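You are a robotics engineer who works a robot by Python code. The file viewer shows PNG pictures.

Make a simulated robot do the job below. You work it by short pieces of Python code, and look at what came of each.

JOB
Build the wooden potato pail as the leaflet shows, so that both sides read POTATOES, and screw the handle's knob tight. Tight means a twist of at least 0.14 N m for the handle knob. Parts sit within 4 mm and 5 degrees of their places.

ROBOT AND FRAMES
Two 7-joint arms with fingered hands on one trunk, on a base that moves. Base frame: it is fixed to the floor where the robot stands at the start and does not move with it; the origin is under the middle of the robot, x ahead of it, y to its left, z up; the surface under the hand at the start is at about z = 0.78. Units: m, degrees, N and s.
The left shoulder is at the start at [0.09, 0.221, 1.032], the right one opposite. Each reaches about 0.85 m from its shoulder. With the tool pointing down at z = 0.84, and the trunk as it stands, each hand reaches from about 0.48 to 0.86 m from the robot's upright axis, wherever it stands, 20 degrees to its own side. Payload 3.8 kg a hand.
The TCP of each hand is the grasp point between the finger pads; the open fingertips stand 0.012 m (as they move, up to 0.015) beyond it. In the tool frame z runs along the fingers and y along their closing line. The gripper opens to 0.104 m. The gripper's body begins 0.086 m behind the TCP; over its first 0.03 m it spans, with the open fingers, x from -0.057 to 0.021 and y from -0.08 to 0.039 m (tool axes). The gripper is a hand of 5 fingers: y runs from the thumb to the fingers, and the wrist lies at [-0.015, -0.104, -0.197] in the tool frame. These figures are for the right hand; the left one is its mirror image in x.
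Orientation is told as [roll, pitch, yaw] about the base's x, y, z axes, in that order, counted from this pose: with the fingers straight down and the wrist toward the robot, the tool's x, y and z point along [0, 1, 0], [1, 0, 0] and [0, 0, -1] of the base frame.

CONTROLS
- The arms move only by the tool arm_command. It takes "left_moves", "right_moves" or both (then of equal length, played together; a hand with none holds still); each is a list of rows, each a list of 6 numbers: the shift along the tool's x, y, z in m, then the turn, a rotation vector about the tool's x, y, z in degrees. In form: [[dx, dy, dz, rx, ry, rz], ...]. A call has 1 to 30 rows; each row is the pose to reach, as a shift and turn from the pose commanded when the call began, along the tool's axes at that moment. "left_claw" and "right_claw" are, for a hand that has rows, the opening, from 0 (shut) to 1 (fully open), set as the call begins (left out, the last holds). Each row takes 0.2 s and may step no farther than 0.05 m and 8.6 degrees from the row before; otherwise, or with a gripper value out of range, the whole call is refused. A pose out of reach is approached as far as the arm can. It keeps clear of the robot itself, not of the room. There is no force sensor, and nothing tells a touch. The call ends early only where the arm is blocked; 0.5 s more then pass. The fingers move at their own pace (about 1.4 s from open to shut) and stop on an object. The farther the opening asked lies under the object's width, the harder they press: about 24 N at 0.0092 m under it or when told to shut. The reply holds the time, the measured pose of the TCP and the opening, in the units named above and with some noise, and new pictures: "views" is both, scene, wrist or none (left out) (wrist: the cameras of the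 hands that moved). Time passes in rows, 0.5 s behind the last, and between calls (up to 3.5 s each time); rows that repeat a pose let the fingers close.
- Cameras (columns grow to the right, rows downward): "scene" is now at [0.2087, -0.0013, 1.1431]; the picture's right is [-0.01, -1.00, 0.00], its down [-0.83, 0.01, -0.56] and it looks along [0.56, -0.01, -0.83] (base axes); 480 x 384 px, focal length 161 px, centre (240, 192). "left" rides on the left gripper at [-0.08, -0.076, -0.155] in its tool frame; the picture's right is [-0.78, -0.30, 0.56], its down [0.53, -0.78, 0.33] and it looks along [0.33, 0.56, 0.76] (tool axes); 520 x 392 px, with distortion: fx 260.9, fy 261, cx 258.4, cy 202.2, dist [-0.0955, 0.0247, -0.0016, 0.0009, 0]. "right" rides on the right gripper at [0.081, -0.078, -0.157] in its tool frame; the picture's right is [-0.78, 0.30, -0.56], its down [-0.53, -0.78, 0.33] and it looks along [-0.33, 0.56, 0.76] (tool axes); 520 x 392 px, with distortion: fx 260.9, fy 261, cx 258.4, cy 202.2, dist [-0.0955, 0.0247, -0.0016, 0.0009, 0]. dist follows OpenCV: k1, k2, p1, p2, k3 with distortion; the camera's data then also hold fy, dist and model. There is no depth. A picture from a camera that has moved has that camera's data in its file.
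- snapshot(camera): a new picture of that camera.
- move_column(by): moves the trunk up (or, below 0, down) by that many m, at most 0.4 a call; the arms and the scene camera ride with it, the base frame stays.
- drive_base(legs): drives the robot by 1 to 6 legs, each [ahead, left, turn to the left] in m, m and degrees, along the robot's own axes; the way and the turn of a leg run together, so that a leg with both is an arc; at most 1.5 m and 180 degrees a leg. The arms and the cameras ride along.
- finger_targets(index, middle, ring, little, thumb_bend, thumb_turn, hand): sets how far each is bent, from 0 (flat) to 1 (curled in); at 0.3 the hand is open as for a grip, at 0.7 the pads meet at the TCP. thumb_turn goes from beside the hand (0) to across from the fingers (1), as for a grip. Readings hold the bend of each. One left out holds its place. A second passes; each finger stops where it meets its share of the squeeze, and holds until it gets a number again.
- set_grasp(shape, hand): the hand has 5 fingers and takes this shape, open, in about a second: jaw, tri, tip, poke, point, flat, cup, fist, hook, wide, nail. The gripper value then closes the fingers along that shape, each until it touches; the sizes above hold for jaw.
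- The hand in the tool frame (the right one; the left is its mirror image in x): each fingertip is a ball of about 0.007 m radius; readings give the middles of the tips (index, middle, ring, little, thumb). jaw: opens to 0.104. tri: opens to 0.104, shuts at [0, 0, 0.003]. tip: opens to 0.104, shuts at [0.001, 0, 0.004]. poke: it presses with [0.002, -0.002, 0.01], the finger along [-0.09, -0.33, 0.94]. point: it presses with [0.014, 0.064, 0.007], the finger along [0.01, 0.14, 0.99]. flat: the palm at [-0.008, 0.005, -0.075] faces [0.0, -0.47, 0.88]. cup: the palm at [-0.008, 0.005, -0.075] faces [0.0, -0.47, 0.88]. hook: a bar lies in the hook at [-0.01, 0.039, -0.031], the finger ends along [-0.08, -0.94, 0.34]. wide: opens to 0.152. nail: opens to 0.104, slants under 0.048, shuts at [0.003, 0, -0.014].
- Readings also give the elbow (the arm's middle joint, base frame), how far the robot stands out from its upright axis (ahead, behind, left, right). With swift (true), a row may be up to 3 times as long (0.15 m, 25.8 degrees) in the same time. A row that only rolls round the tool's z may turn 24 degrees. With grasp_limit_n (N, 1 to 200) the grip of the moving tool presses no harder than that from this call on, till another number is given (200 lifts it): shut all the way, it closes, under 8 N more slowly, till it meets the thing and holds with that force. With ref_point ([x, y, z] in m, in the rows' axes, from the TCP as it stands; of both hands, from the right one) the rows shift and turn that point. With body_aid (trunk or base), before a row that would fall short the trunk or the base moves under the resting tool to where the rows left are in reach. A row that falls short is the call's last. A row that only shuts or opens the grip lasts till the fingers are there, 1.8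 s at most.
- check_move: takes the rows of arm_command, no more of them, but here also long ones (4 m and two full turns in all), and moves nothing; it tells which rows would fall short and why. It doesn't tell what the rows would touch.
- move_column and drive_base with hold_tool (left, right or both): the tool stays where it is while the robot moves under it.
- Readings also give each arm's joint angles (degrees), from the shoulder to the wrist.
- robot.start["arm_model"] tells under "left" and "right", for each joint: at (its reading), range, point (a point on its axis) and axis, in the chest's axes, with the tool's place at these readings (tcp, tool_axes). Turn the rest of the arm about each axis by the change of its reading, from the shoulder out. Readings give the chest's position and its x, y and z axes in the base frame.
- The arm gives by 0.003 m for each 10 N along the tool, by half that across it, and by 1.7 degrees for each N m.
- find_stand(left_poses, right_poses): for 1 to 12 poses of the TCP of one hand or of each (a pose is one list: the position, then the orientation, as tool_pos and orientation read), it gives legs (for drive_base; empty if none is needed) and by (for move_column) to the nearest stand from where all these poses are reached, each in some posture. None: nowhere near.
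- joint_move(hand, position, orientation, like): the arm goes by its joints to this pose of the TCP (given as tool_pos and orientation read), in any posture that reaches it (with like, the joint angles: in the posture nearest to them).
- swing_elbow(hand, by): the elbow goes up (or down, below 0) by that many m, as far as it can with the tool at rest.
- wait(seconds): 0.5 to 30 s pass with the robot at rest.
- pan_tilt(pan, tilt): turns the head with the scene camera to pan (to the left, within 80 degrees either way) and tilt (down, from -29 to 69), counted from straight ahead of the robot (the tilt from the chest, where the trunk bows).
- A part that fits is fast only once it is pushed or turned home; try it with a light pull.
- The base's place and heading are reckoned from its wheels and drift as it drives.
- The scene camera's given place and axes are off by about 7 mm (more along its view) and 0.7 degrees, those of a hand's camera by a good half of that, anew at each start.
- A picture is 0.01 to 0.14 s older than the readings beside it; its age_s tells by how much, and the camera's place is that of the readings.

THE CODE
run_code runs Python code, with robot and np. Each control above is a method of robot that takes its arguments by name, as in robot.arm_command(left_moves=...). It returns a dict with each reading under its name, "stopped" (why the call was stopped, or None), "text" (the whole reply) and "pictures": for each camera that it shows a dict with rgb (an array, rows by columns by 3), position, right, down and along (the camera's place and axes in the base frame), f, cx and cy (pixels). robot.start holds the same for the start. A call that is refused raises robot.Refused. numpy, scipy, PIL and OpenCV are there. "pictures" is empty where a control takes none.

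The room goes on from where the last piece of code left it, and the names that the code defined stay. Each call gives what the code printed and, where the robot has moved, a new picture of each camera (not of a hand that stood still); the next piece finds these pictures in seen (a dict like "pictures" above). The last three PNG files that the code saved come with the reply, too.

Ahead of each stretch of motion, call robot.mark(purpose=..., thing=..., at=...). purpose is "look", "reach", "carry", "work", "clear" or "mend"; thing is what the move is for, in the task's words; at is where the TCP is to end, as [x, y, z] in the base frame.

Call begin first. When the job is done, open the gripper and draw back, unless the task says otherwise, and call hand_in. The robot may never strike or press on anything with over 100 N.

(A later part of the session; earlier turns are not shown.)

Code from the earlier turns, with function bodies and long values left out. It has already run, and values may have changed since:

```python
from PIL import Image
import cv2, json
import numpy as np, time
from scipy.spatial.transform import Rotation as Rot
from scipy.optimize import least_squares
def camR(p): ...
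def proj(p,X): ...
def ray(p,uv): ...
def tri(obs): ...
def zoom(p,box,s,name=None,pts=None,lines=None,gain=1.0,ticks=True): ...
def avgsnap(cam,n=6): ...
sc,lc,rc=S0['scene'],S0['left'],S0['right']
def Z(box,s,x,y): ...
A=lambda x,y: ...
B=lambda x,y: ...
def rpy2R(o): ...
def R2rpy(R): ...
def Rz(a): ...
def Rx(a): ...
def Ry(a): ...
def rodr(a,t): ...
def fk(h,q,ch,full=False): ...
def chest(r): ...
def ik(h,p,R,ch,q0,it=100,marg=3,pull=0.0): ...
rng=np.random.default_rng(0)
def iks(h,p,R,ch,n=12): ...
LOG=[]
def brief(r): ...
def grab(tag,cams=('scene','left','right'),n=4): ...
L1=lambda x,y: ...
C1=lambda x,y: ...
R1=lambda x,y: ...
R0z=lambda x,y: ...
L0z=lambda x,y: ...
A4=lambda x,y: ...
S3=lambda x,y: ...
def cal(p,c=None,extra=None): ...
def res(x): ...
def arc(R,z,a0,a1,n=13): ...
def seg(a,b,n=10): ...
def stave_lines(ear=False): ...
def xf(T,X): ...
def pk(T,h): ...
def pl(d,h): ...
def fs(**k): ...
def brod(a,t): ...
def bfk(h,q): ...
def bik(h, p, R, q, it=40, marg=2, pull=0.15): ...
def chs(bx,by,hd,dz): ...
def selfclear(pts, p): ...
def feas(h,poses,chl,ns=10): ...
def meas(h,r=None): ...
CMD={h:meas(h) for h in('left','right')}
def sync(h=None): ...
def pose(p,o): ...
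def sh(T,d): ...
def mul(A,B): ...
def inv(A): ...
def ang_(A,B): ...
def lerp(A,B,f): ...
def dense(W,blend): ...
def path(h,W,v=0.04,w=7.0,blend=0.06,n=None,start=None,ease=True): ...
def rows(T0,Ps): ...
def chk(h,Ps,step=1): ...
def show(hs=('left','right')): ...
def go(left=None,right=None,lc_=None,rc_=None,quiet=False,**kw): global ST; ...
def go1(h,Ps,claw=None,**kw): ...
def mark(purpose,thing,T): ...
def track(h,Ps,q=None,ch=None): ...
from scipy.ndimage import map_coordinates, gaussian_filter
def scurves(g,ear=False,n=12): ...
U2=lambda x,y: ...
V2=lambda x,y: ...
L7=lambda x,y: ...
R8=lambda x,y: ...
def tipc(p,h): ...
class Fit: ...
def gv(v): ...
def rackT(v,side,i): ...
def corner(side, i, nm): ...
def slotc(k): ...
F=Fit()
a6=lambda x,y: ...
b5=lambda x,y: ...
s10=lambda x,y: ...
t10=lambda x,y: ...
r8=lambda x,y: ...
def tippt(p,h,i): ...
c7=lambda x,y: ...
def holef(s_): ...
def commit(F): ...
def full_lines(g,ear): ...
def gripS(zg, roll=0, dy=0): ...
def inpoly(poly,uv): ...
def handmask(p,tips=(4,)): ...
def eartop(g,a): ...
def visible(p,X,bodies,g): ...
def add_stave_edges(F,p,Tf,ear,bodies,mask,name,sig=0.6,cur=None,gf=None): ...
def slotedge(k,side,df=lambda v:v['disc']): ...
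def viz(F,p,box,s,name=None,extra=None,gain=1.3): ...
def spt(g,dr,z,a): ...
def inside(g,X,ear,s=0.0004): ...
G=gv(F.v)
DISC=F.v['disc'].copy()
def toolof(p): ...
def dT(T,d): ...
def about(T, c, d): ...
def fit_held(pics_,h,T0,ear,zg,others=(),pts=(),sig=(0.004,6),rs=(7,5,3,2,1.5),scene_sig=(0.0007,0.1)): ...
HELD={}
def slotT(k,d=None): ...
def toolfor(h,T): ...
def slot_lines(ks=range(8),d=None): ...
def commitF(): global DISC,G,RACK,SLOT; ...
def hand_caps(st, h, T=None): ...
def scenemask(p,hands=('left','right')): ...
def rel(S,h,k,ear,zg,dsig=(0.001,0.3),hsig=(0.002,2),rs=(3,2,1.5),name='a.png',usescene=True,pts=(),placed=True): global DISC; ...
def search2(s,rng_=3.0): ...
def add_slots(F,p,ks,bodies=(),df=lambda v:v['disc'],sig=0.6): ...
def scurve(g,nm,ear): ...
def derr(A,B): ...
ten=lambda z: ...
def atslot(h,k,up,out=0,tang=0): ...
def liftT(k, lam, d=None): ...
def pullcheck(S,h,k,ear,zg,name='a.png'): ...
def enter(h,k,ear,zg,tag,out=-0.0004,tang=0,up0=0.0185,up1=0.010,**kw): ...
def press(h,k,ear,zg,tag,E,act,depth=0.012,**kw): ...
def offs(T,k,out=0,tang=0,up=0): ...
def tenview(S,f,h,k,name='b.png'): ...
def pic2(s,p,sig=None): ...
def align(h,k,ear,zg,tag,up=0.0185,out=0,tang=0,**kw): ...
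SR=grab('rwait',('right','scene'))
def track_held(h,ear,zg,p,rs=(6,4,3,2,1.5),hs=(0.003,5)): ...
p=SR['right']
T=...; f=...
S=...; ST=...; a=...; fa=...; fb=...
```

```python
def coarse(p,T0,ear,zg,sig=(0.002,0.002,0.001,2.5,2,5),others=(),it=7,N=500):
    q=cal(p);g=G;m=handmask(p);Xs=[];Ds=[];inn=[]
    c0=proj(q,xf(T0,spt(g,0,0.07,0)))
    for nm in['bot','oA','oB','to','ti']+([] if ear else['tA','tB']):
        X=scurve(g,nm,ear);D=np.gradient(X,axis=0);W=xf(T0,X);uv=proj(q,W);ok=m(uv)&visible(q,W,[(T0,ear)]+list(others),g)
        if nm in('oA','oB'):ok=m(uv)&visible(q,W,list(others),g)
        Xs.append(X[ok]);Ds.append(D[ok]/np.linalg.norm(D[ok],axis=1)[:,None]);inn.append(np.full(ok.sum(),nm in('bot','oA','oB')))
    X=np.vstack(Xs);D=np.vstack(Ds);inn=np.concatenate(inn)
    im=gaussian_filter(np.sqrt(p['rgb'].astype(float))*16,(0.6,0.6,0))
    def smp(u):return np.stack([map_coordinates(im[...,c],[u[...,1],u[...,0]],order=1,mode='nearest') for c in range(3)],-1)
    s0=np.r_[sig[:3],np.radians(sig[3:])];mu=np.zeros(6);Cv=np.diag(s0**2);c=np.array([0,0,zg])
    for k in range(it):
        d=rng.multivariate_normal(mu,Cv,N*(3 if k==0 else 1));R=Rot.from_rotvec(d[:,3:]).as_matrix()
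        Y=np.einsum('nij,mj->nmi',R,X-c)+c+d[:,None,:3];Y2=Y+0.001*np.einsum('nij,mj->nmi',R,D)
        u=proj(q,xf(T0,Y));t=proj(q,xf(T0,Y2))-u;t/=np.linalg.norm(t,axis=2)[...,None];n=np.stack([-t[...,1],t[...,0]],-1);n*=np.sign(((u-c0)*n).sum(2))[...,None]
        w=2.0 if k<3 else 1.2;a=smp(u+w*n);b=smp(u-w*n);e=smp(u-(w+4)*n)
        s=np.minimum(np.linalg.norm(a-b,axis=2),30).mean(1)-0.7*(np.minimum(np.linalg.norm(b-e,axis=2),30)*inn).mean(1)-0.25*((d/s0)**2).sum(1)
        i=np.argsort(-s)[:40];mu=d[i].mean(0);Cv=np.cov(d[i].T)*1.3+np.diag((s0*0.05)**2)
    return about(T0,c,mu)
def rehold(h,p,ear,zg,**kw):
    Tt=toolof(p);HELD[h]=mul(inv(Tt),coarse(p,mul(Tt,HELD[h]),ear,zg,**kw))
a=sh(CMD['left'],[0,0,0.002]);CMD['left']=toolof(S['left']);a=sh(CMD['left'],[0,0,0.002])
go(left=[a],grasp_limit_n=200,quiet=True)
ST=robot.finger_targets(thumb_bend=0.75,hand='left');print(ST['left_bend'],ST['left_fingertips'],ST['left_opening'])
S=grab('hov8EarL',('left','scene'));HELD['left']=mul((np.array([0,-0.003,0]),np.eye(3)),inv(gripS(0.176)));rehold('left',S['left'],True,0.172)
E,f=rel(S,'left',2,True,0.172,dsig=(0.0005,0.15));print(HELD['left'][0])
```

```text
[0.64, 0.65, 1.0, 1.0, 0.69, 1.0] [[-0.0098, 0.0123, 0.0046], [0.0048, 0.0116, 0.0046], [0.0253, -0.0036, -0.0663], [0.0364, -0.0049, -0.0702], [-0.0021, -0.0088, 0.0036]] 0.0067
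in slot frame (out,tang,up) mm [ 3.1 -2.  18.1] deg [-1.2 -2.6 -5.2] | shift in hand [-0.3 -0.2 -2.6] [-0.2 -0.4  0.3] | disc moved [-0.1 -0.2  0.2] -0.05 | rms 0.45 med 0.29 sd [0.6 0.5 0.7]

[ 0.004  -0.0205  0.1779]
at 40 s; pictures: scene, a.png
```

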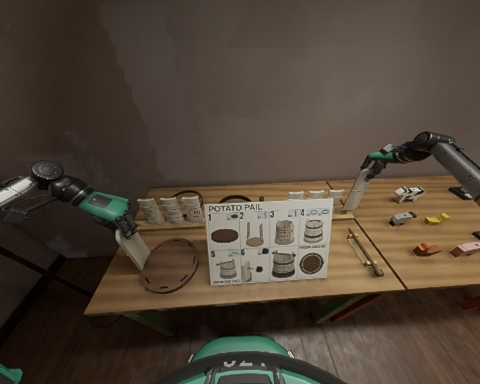

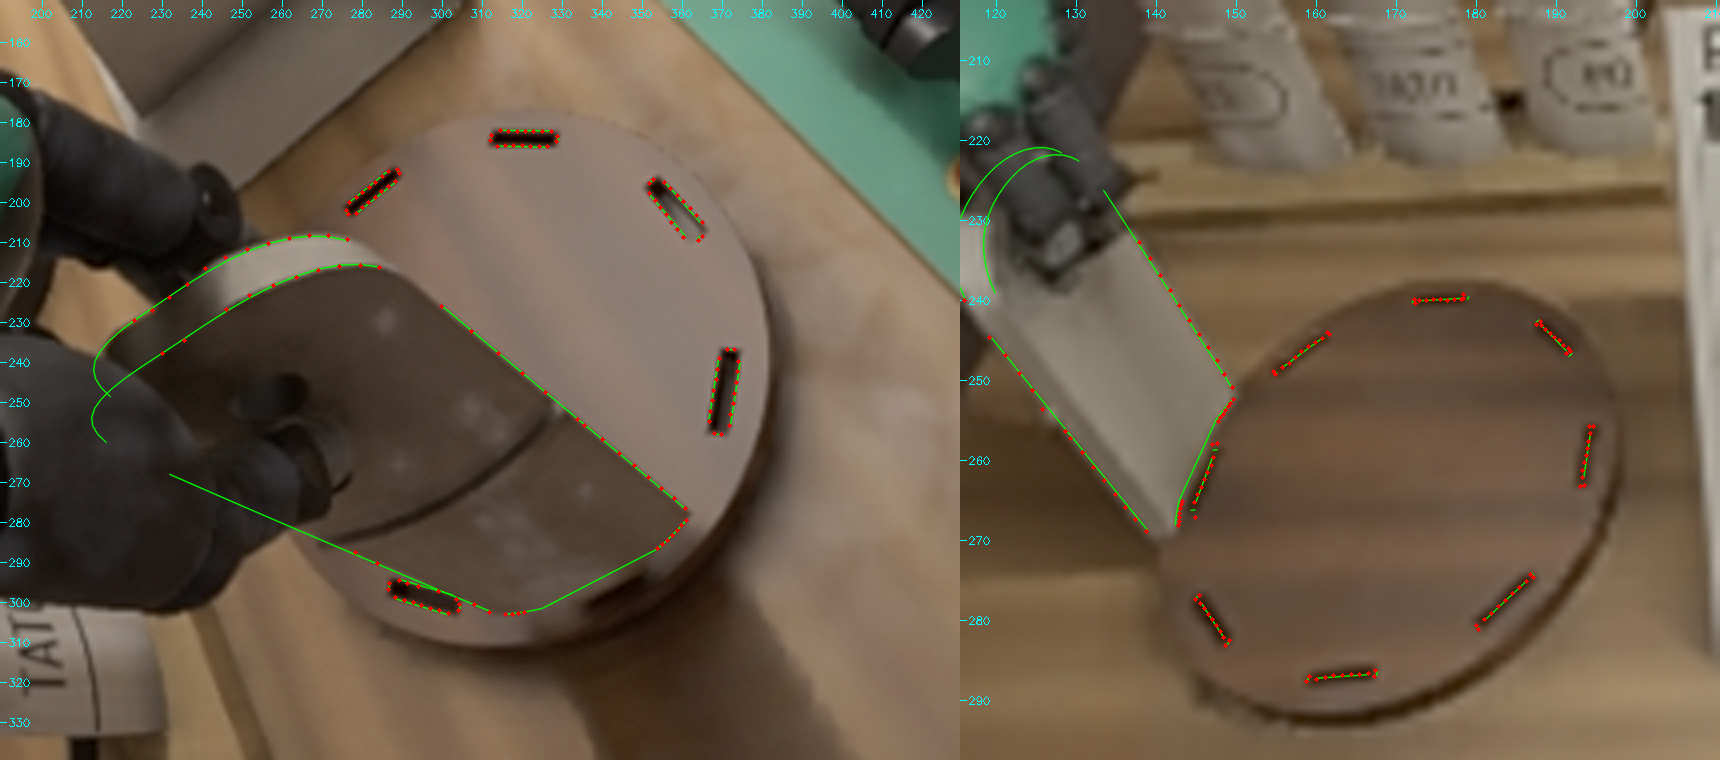

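```python
def good(E,tol=0.0008,toly=1.2):
    r=np.degrees(Rot.from_matrix(E[1]).as_rotvec());tip=xf(E,[0,0,-0.014])
    return abs(tip[0])<tol and abs(tip[1])<tol*1.3 and abs(r[2])<toly
mark('carry','left tall stave',atslot('left',2,0.019))
E,S=align('left',2,True,0.172,'hov9EarL',up=0.019)
if good(E):
    E,act,S=enter('left',2,True,0.172,'in9EarL',out=0,dsig=(0.0005,0.15))
    if E[0][2]<0.0125:
        mark('work','left tall stave',atslot('left',2,0))
        E,act,S13=press('left',2,True,0.172,'press2EarL',E,act,0.013,dsig=(0.0005,0.15))
        print(ST['left_fingertips'])
```

```text
in slot frame (out,tang,up) mm [-1.3 -0.1 17.7] deg [-0.2  0.4 -0. ] | shift in hand [-0.7 -1.  -0.7] [-0.3  0.1  0. ] | disc moved [-0.3  0.1  0.1] 0.05 | rms 0.47 med 0.30 sd [0.6 0.5 0.7]

fit vs cmd (array([-1.1,  0.3, -0.5]), array([-0.26,  0.07,  0.01]))
at 41 s; pictures: scene, left, a.png, b.png
```

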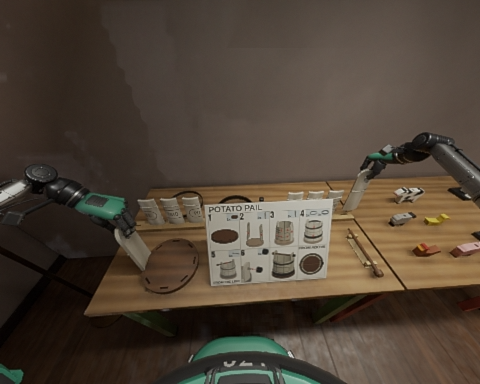

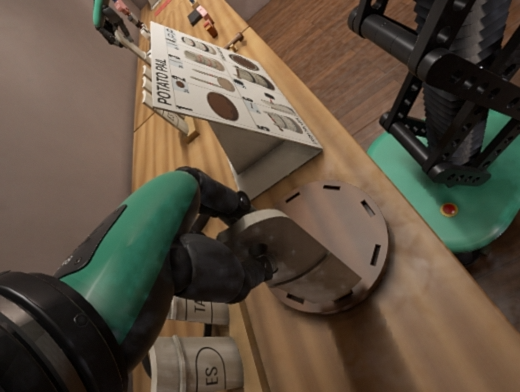

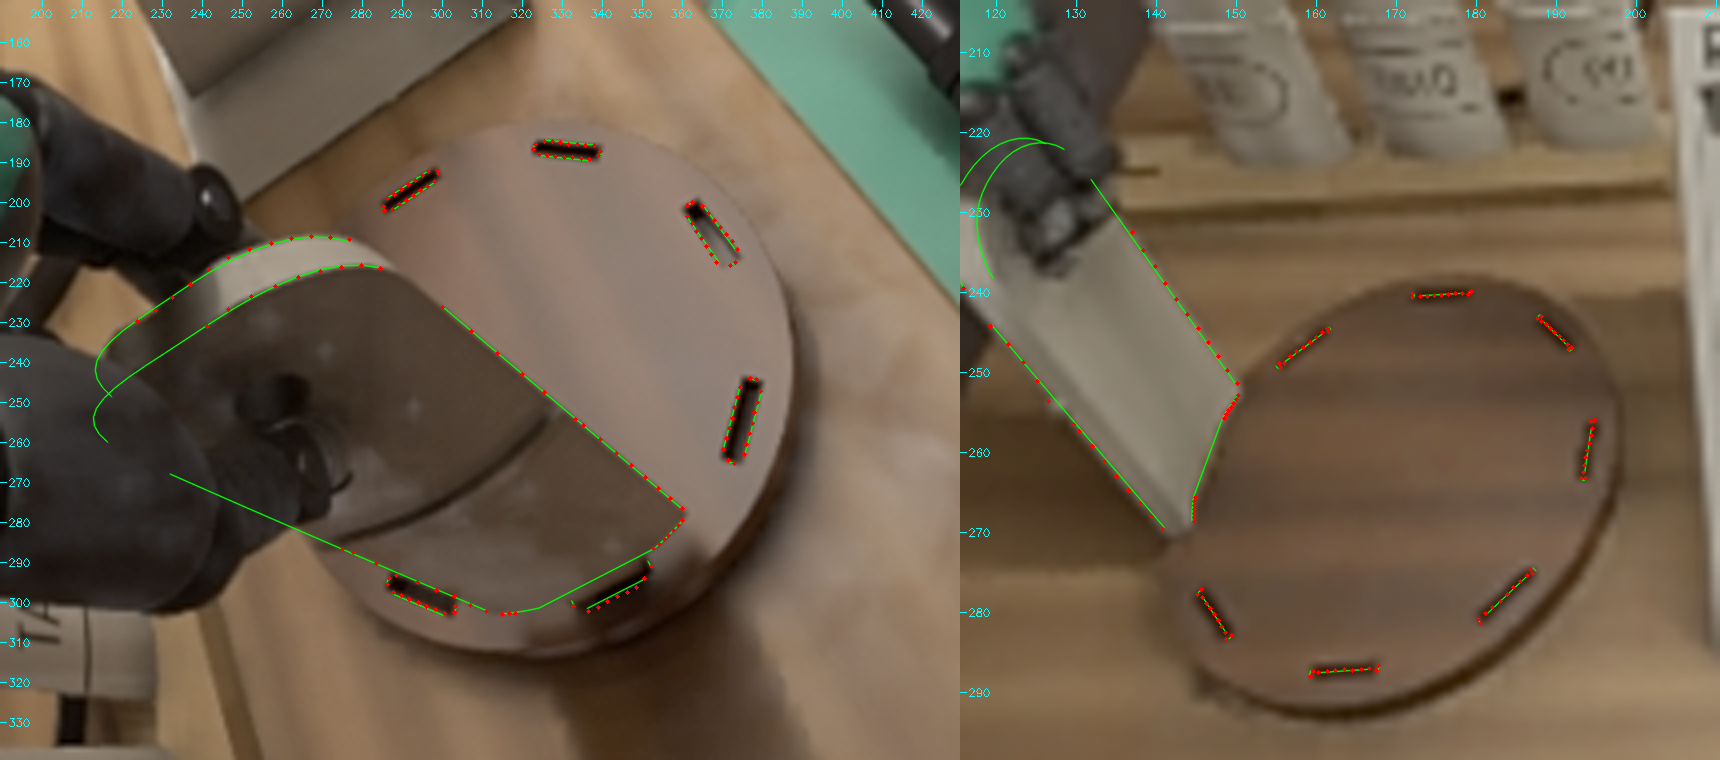

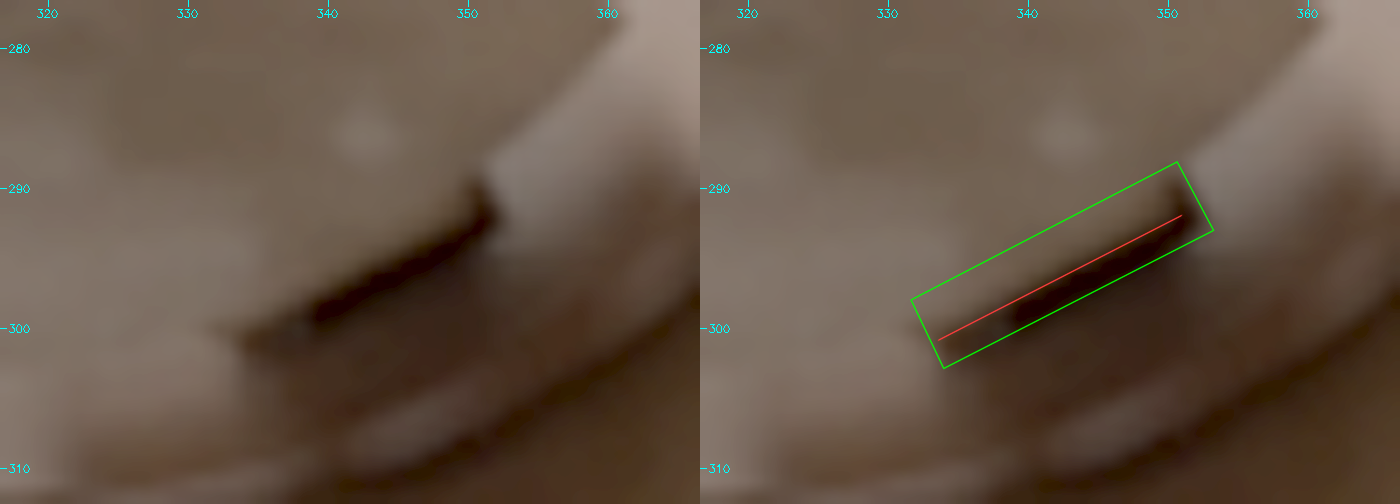

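```python
E,act,S=enter('left',2,True,0.172,'in9EarL',out=0.0001,dsig=(0.0005,0.15))
if E[0][2]<0.0125:
    mark('work','left tall stave',atslot('left',2,0))
    E,act,S13=press('left',2,True,0.172,'press2EarL',E,act,0.013,dsig=(0.0005,0.15))
    print(ST['left_fingertips'],HELD['left'][0])
```

```text
in slot frame (out,tang,up) mm [-0.5 -1.2 14.9] deg [-0.3 -0.3  0.2] | shift in hand [0.8 0.2 0.6] [ 0.1 -0.3  0.1] | disc moved [ 0.3 -0.2 -0. ] -0.05 | rms 0.43 med 0.29 sd [0.6 0.5 0.8]

fit vs cmd (array([ 0.8, -1.6,  4.4]), array([ 0.  , -0.33, -0.01]))
at 42 s; pictures: scene, left, a.png
```

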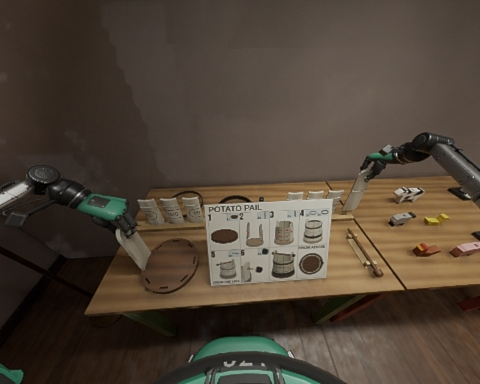

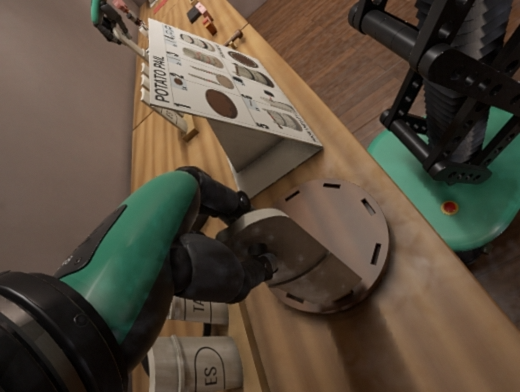

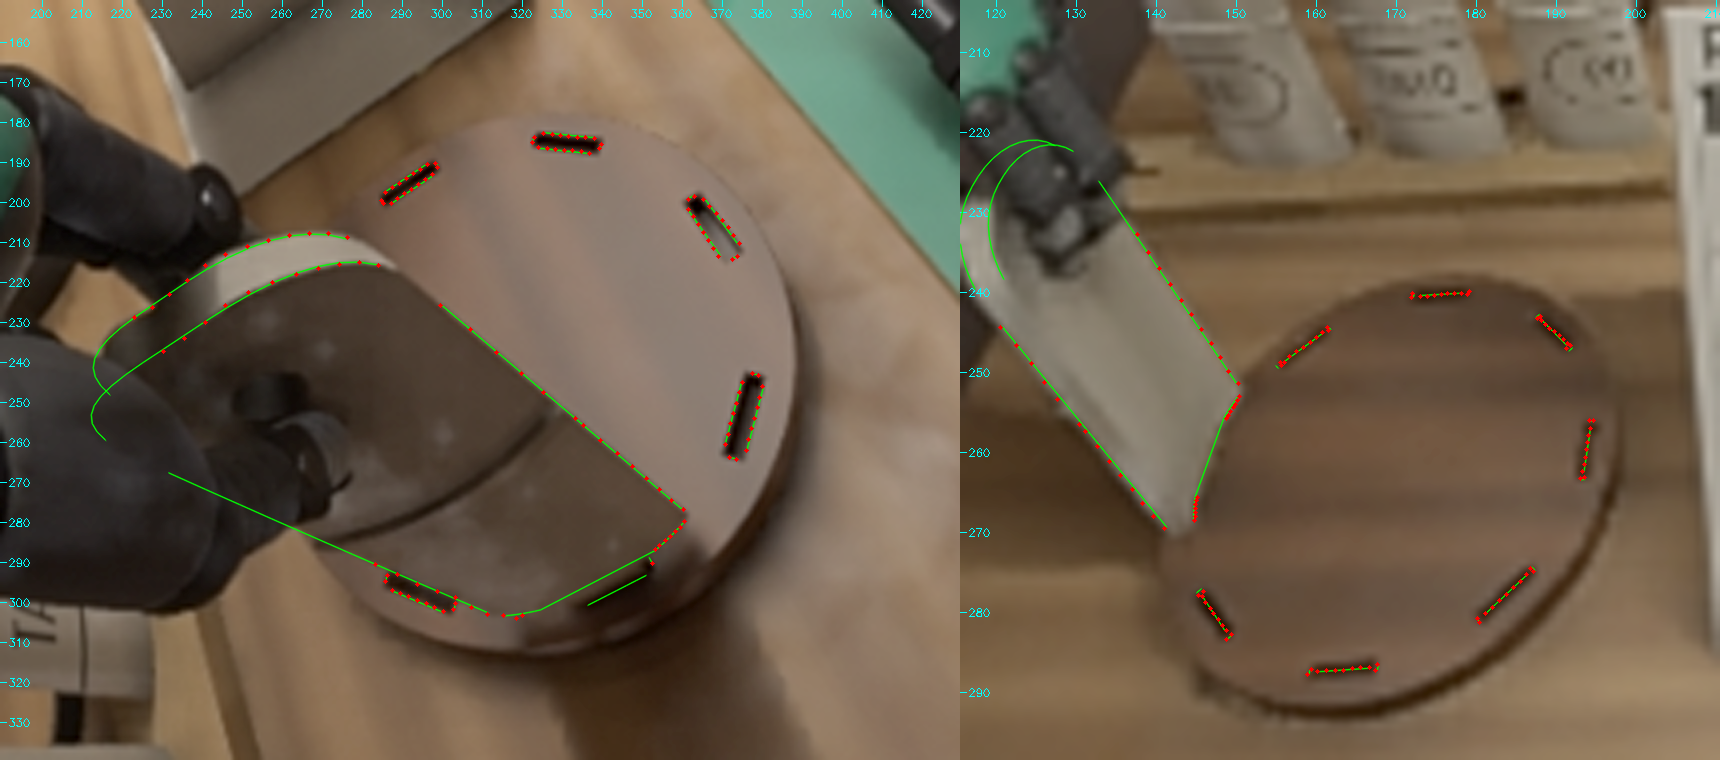

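```python
OC=np.array([0.0003,-0.0003])  # where a tenon that is in the slot reads
def hover(h,k,ear,zg,tag,up,via=None,**kw):
    a=atslot(h,k,up,*OC);st=CMD[h];Ps=[]
    if via is not None:
        b=atslot(h,k,via,*OC);Ps=path(h,[b],v=0.008,w=3,ease=False);st=b
    Ps+=path(h,[a],v=0.004,w=2,start=st,ease=False)
    go1(h,Ps,quiet=True);S=grab(tag,(h,'scene'));E,f=rel(S,h,k,ear,zg,dsig=(0.0004,0.12),**kw);tenview(S,f,h,k);return E,S
c=CMD['left'];mark('mend','left tall stave',atslot('left',2,0.018))
# stay on the commanded chain: up 20 mm, then down to 3 mm over the rim
a=offs(c,2,0,0,0.020);tgt=offs(c,2,0,0,0.0095)
go(left=path('left',[a],v=0.008,ease=False)+path('left',[tgt],v=0.004,start=a,ease=False),quiet=True)
S=grab('hov10EarL',('left','scene'));E,f=rel(S,'left',2,True,0.172,dsig=(0.0004,0.12));print(derr(CMD['left'],tgt));tenview(S,f,'left',2)
```

```text
in slot frame (out,tang,up) mm [-1.5  1.4 19.4] deg [0.3 0.1 0.1] | shift in hand [-1.3  1.4 -0.3] [ 0.4  0.6 -0.1] | disc moved [-0.  -0.1  0.1] 0.01 | rms 0.49 med 0.29 sd [0.5 0.5 0.7]

(array([-0.1, -1.9, -0.3]), array([ 0.13, -0.19, -0.01]))
at 44 s; pictures: scene, left, a.png, b.png
```

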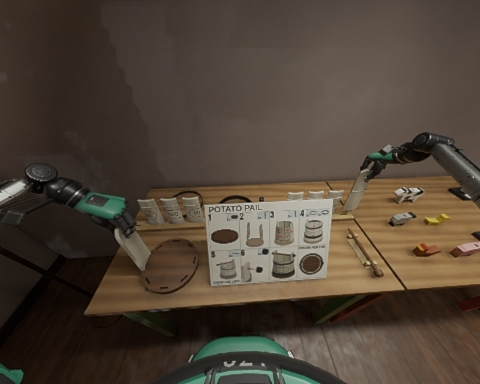

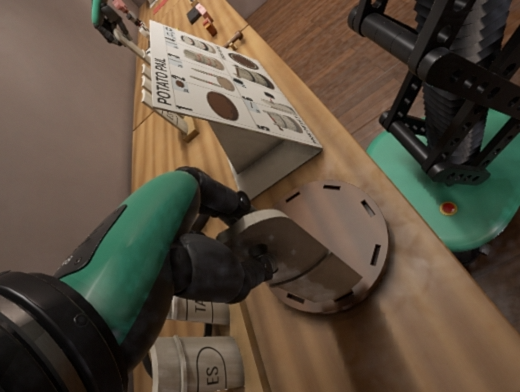

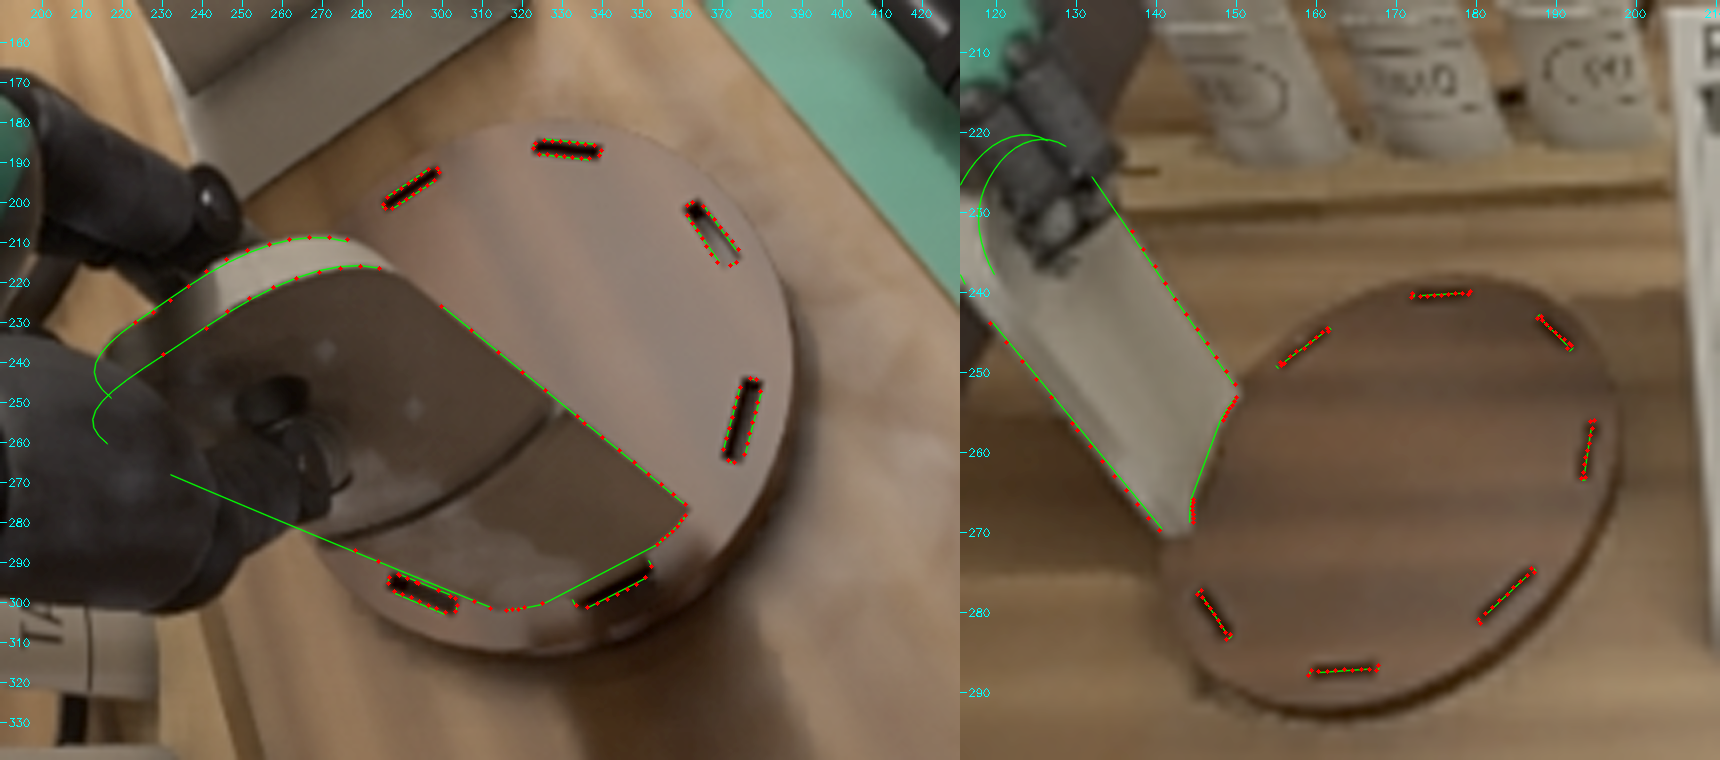

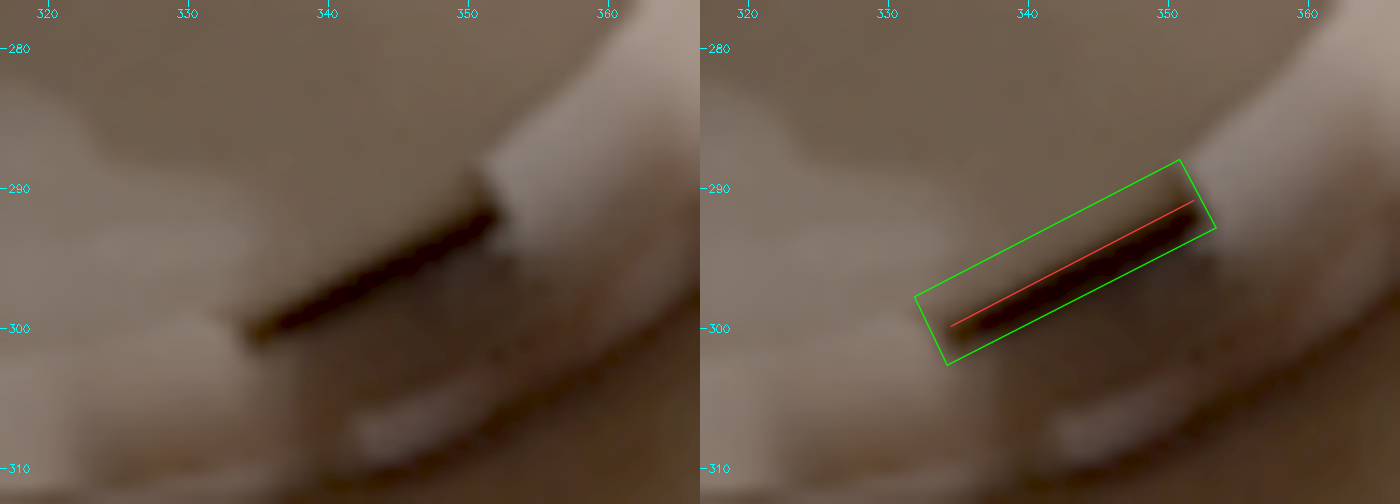

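```python
def bytag(tag,cam): return [p for p in LOG if p['tag']==tag and p['cam']==cam][-1]
LF=[F.v['P_leafBL'],F.v['P_leafBR'],F.v['P_leafTR'],F.v['P_leafTL']]
def depthpts(q,uv):
    d=ray(q,uv);o=q['position'];n=np.cross(LF[1]-LF[0],LF[3]-LF[0]);out=np.full((len(uv),3),np.nan)
    inL=inpoly(proj(q,np.array(LF)),uv);XL=o+d*((LF[0]-o)@n/(d@n))[:,None]
    XD=o+d*((DISC[2]-o[2])/d[:,2])[:,None];inD=np.linalg.norm(XD[:,:2]-DISC[:2],axis=1)<0.1
    XB=o+d*((0.36-o[2])/d[:,2])[:,None];inB=(np.abs(XB[:,1])<0.22)&(XB[:,0]<0.2)&(XB[:,0]>0.05)
    out[inB]=XB[inB];out[inD]=XD[inD];out[inL]=XL[inL];return out
def relpose(p0,p1):
    q=cal(p0);g0=cv2.cvtColor(p0['rgb'],cv2.COLOR_RGB2GRAY);g1=cv2.cvtColor(p1['rgb'],cv2.COLOR_RGB2GRAY)
    g1=np.clip(g1*(g0.mean()/g1.mean()),0,255).astype(np.uint8)
    uv=cv2.goodFeaturesToTrack(g0,600,0.01,4).reshape(-1,2);X=depthpts(q,uv);T=mul(toolof(p0),HELD['left'])
    ok=~np.isnan(X[:,0])&handmask(p0,(0,1,4))(uv)&~inpoly([(200,150),(300,190),(375,270),(370,320),(200,330)],uv);uv=uv[ok];X=X[ok]
    u1=proj(cal(p1),X).astype(np.float32);u1,st,_=cv2.calcOpticalFlowPyrLK(g0,g1,uv,u1,winSize=(11,11),maxLevel=1,flags=cv2.OPTFLOW_USE_INITIAL_FLOW);k=st.ravel()>0
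    s=least_squares(lambda e:(proj(cal(p1,extra=e),X[k])-u1[k]).ravel(),np.zeros(6),loss='cauchy',f_scale=0.2,x_scale=.001)
    q1=cal(p1,extra=s.x);c1=cal(p1);C=lambda q:(q['position'],camR(q).T)
    return mul(mul(C(q1),inv(C(c1))),toolof(p1)),np.median(np.abs(s.fun)),k.sum()
ref=bytag('hov9EarL','left');T0=toolof(ref)
for tg in['hovEarL','inEarL','hov2EarL','in2EarL','pressEarL','pullEarL','clrEarL','in3EarL','in4EarL','hov5EarL','hov6EarL','hov7EarL','w1','w3','w5','f3','hov8EarL','hov9EarL','in9EarL','hov10EarL']:
    p=bytag(tg,'left');T,m,n=relpose(ref,p);print(f'{tg:10}',*derr(T,T0),'| reported-true',*derr(toolof(p),T),'| reading-true',*derr(meas('left',p['st']),T),round(m,2),n)
print('cmd chain now vs hov9',derr(tgt,T0))
```

```text
hovEarL    [-3.9 -5.5  7.6] [ 3.84 -2.31 -0.22] | reported-true [ 2.1 -1.2 -1.3] [ 0.06  0.03 -0.08] | reading-true [ 0.8 -1.3 -0.4] [ 0.06  0.09 -0.02] 0.22 150
inEarL     [-1.6 -5.9 -6.6] [ 3.76 -2.66  0.42] | reported-true [ 1.2 -0.9 -0.5] [ 0.14  0.03 -0.1 ] | reading-true [ 1.2 -0.9 -0.3] [ 0.16 -0.14 -0.04] 0.19 150
hov2EarL   [-3.6 -5.3 -1.6] [ 3.84 -2.26  0.35] | reported-true [ 1.6 -1.1 -1. ] [ 0.08  0.01 -0.15] | reading-true [ 2.1 -1.1  0.7] [ 0.28 -0.03 -0.08] 0.18 150
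in2EarL    [ -3.1  -4.7 -11.6] [ 3.2  -2.16 -0.63] | reported-true [ 1.3 -1.1  0.1] [ 0.03  0.01 -0.08] | reading-true [2.1 0.2 0.8] [ 0.19  0.03 -0.  ] 0.18 150
pressEarL  [ -3.1  -7.2 -20.6] [ 3.17 -2.54 -0.55] | reported-true [ 1.6 -1.2 -0.5] [ 0.05  0.03 -0.08] | reading-true [ 1.6 -0.9  0.6] [ 0.12  0.01 -0.06] 0.16 150
pullEarL   [ -2.6  -5.  -13.6] [ 3.19 -2.52 -0.58] | reported-true [ 1.7 -0.2  0.1] [ 0.14 -0.08 -0.02] | reading-true [2.  0.2 0.7] [ 0.21 -0.01 -0.03] 0.17 150
clrEarL    [-3.  -4.9 -3.1] [ 3.17 -2.55 -0.52] | reported-true [ 2.3 -1.  -0.4] [ 0.07  0.   -0.09] | reading-true [ 1.6 -1.2  0.8] [ 0.12 -0.08  0.02] 0.19 150
in3EarL    [-3.4 -8.3 -6. ] [ 3.2  -3.27  0.73] | reported-true [ 1.5 -1.6 -0.1] [-0.02  0.01 -0.08] | reading-true [ 0.4 -0.7 -0.1] [ 0.23 -0.01  0.  ] 0.22 150
in4EarL    [-3.  -7.4 -6.3] [ 3.17 -3.25  0.7 ] | reported-true [ 1.5 -1.1 -0.5] [ 0.11 -0.03  0.02] | reading-true [ 2.1 -0.6  0.4] [ 0.26 -0.04  0.03] 0.23 150
hov5EarL   [-3.6 -5.  -2.5] [ 3.18 -3.01  0.73] | reported-true [ 1.7  0.  -0.9] [ 0.16 -0.   -0.03] | reading-true [ 1.2 -2.3 -0.9] [ 0.15  0.13 -0.02] 0.23 150
hov6EarL   [-2.9 -6.5 -2.5] [ 3.72 -1.86 -3.92] | reported-true [ 1.4 -0.9 -0.1] [ 0.29  0.   -0.1 ] | reading-true [ 1.1 -2.3  0.4] [ 0.23  0.11 -0.14] 0.19 150
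hov7EarL   [-2.5 -5.1 -3.1] [ 2.76 -1.25 -5.19] | reported-true [ 1.8 -1.1 -0.7] [ 0.17  0.09 -0.08] | reading-true [ 1.  -0.8  0.6] [ 0.29 -0.02  0.01] 0.17 150
w1         [-2.5 -5.3 -3.1] [ 2.79 -1.26 -5.17] | reported-true [ 1.8 -1.  -0.7] [ 0.16  0.1  -0.08] | reading-true [ 1.1 -0.7  0.5] [ 0.26  0.   -0.  ] 0.16 150
w3         [-2.5 -5.2 -3.1] [ 2.79 -1.26 -5.16] | reported-true [ 1.8 -1.  -0.7] [ 0.17  0.1  -0.08] | reading-true [ 1.1 -0.8  0.7] [ 0.26 -0.    0.08] 0.16 150
w5         [-2.5 -5.2 -3.1] [ 2.78 -1.26 -5.16] | reported-true [ 1.8 -1.  -0.7] [ 0.17  0.1  -0.08] | reading-true [ 1.  -0.8  0.7] [ 0.27 -0.    0.09] 0.17 150
f3         [-2.5 -5.2 -2.9] [ 2.8  -1.26 -5.17] | reported-true [ 1.8 -1.1 -0.7] [ 0.16  0.09 -0.07] | reading-true [ 1.  -0.8  0.5] [ 0.25 -0.    0.09] 0.16 150
hov8EarL   [-2.4 -5.  -1. ] [ 2.77 -1.27 -5.15] | reported-true [ 1.4 -1.5  0.4] [ 0.04  0.03 -0.13] | reading-true [ 0.7 -1.9  0.2] [0.28 0.01 0.07] 0.16 150
hov9EarL   [ 0. -0. -0.] [ 0. -0.  0.] | reported-true [-0.  0.  0.] [-0.  0. -0.] | reading-true [ 2.  -1.2  0.8] [ 0.2  -0.03  0.06] 0.0 150
in9EarL    [ 0.6 -1.3 -4. ] [ 0.32 -0.2   0.14] | reported-true [ 2.5 -1.   0.6] [ 0.04 -0.05 -0.15] | reading-true [ 1.5 -1.4 -0.6] [0.27 0.07 0.02] 0.06 150
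hov10EarL  [-0.1 -1.   1.2] [ 0.42 -0.02  0.09] | reported-true [ 1.3 -1.6  0.3] [ 0.07  0.   -0.1 ] | reading-true [ 1.1 -1.   0.5] [ 0.18  0.19 -0.14] 0.05 150
cmd chain now vs hov9 (array([1.5, 0. , 1.7]), array([0.37, 0.11, 0.02]))
at 44 s; pictures: none, as the robot has not moved
```

```python
ims=[]
for tg in('w0','w5'):
    p=bytag(tg,'right');Tt=toolof(p);T=coarse(p,mul(sh(Tt,Tt[1]@[0,-0.003,0]),inv(gripS(0.176))),True,0.172,sig=(0.003,0.002,0.001,3,2,8));T,f=fit_held([p],'right',T,True,0.172,rs=(2,1.5),sig=(0.0015,2))
    q=f.cam(p);tb=np.array([[.003,-.014,0],[.003,-.014,-.014],[.003,.014,-.014],[.003,.014,0]]);box=(148,270,208,305)
    ims.append(np.hstack([zoom(q,box,14),zoom(q,box,14,lines=[xf(T,spt(G,0,0,np.linspace(-G['al'],G['al'],15))),(xf(T,tb),1)])]))
Image.fromarray(np.vstack(ims)).save('a.png')
sc_=S['scene'];zoom(sc_,(325,190,370,225),22,'b.png',gain=1.2)
def rectify(p,quad,W=1600,H=1120):
    u,v=np.meshgrid(np.linspace(0,1,W),np.linspace(0,1,H));X=quad[3]+u[...,None]*(quad[2]-quad[3])+v[...,None]*(quad[0]-quad[3])
    uv=proj(cal(p),X).astype(np.float32);return cv2.remap(p['rgb'],uv[...,0],uv[...,1],cv2.INTER_CUBIC)
Image.fromarray(np.hstack([rectify(sc,LF)[150:660,380:1200],rectify(rc,LF)[150:660,380:1200]])).save('c.png')
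```

```text
at 44 s; pictures: a.png, b.png, c.png
```

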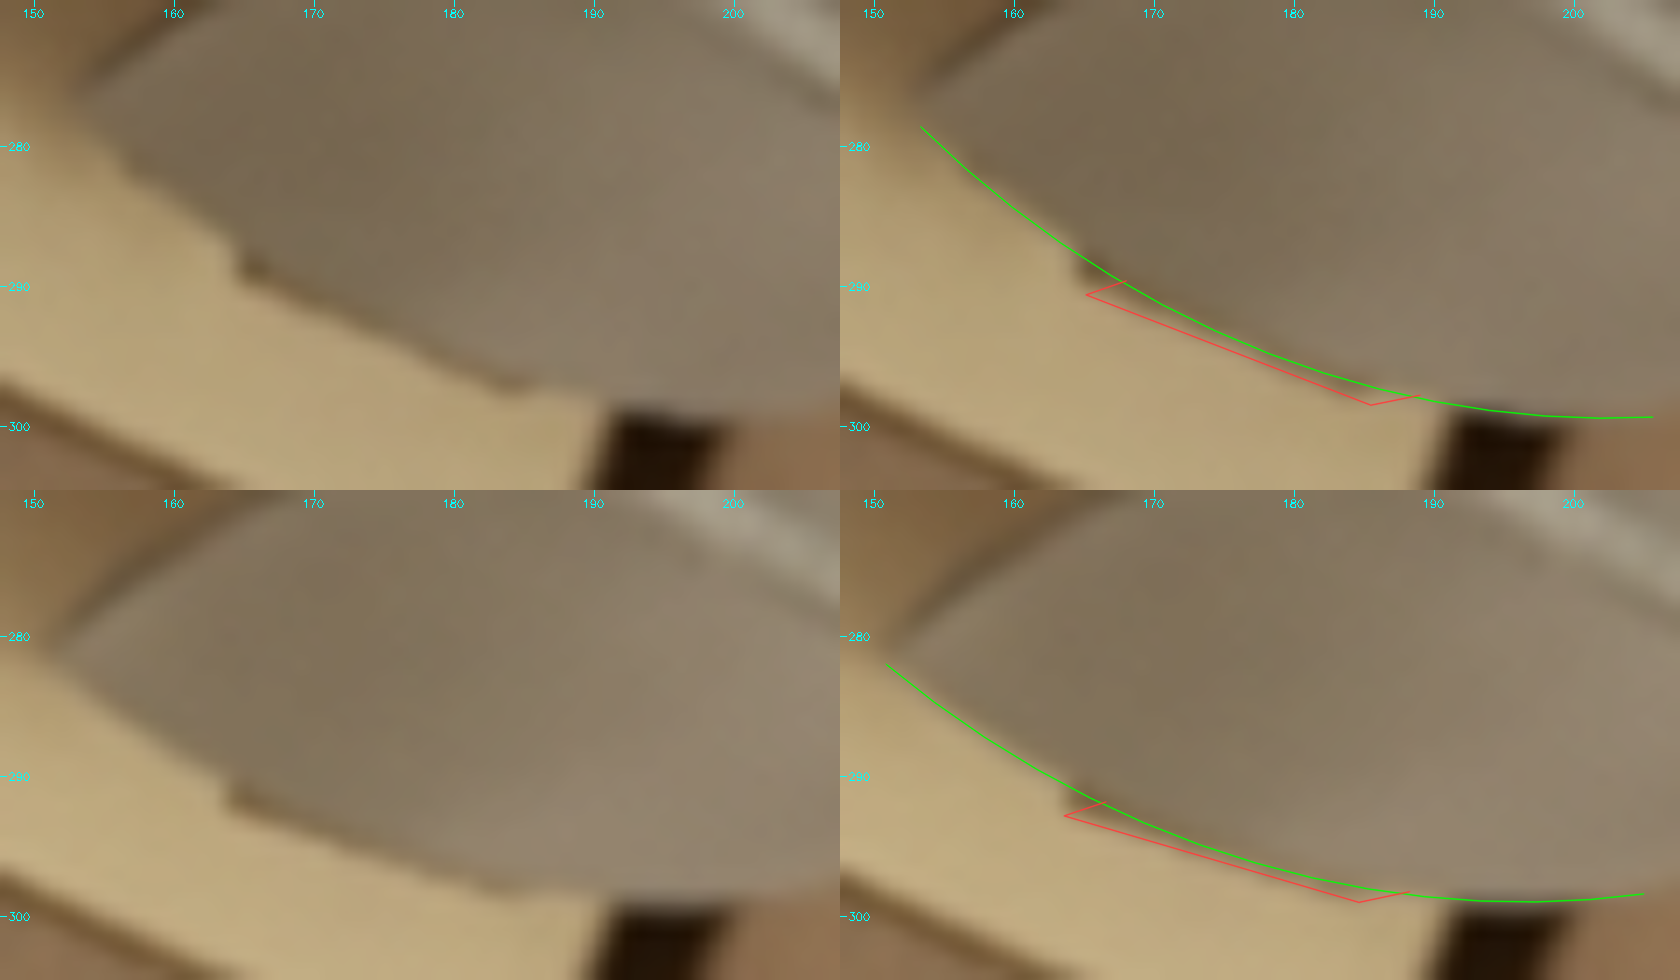

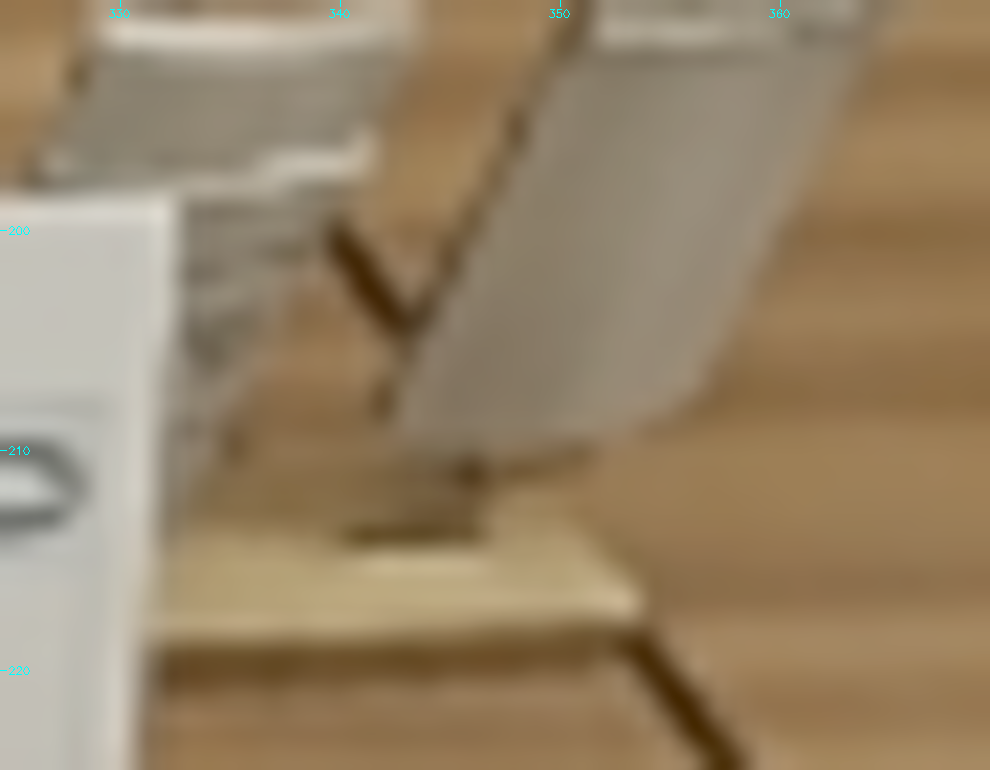

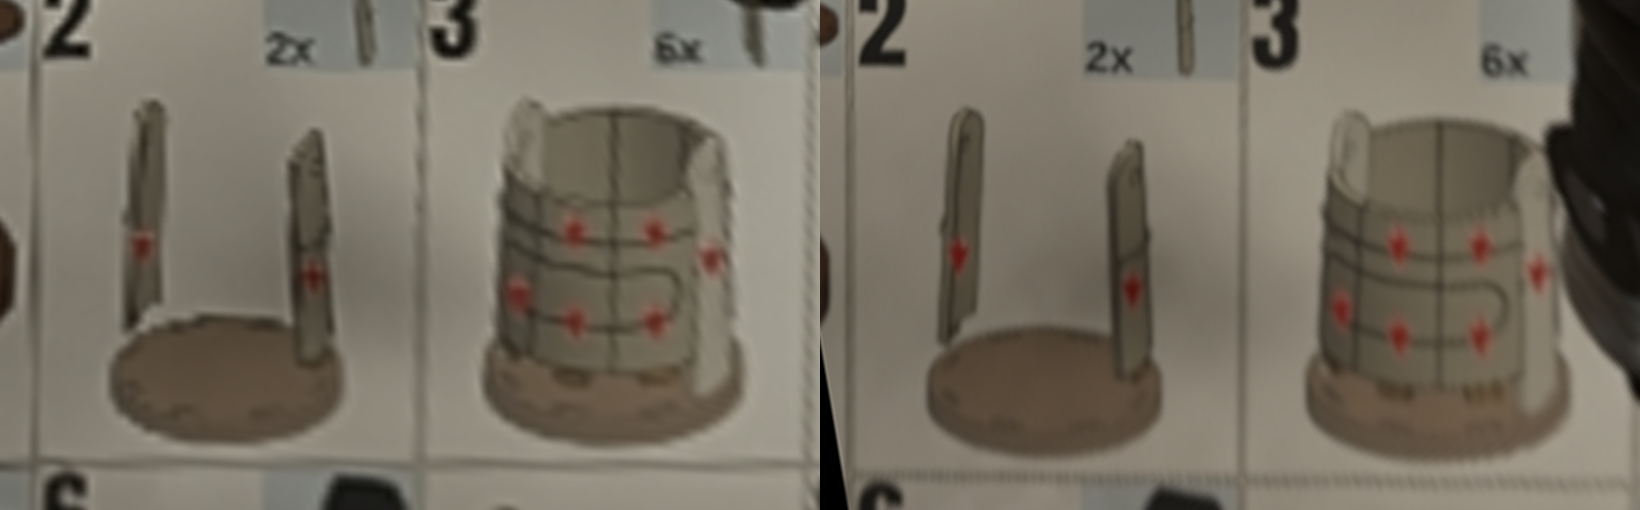

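```python
def tipoff(E): return xf(E,[0,0,-0.014])[:2]
def nudge(h,k,ear,zg,tag,E,up,view=True,**kw):
    d=OC-tipoff(E);tgt=offs(CMD[h],k,d[0],d[1],up-E[0][2]);n=max(1,int(np.ceil(np.linalg.norm(tgt[0]-CMD[h][0])/0.004)))
    go1(h,[lerp(CMD[h],tgt,(i+1)/n) for i in range(n)],quiet=True)
    S=grab(tag,(h,'scene'));E,f=rel(S,h,k,ear,zg,dsig=(0.0004,0.12),**kw)
    if view:tenview(S,f,h,k)
    print('tip off',np.round((tipoff(E)-OC)*1e3,2));return E,S
mark('carry','left tall stave',atslot('left',2,0.018))
print(tipoff(E)-OC)
E,S=nudge('left',2,True,0.172,'hov11EarL',E,0.0178)
print(derr(relpose(bytag('hov10EarL','left'),S['left'])[0],toolof(bytag('hov10EarL','left'))))
```

```text
[-0.0019  0.0018]
in slot frame (out,tang,up) mm [ 0.6 -1.3 17.7] deg [ 0.3  0.1 -0.2] | shift in hand [-0.  -0.3 -0.3] [-0.1 -0.1 -0.3] | disc moved [-0.   0.  -0.2] -0.00 | rms 0.41 med 0.29 sd [0.5 0.5 0.7]

tip off [ 0.32 -0.92]
(array([ 2.4,  2.1, -1.6]), array([-0.03,  0.02,  0.02]))
at 44 s; pictures: scene, a.png, b.png
```

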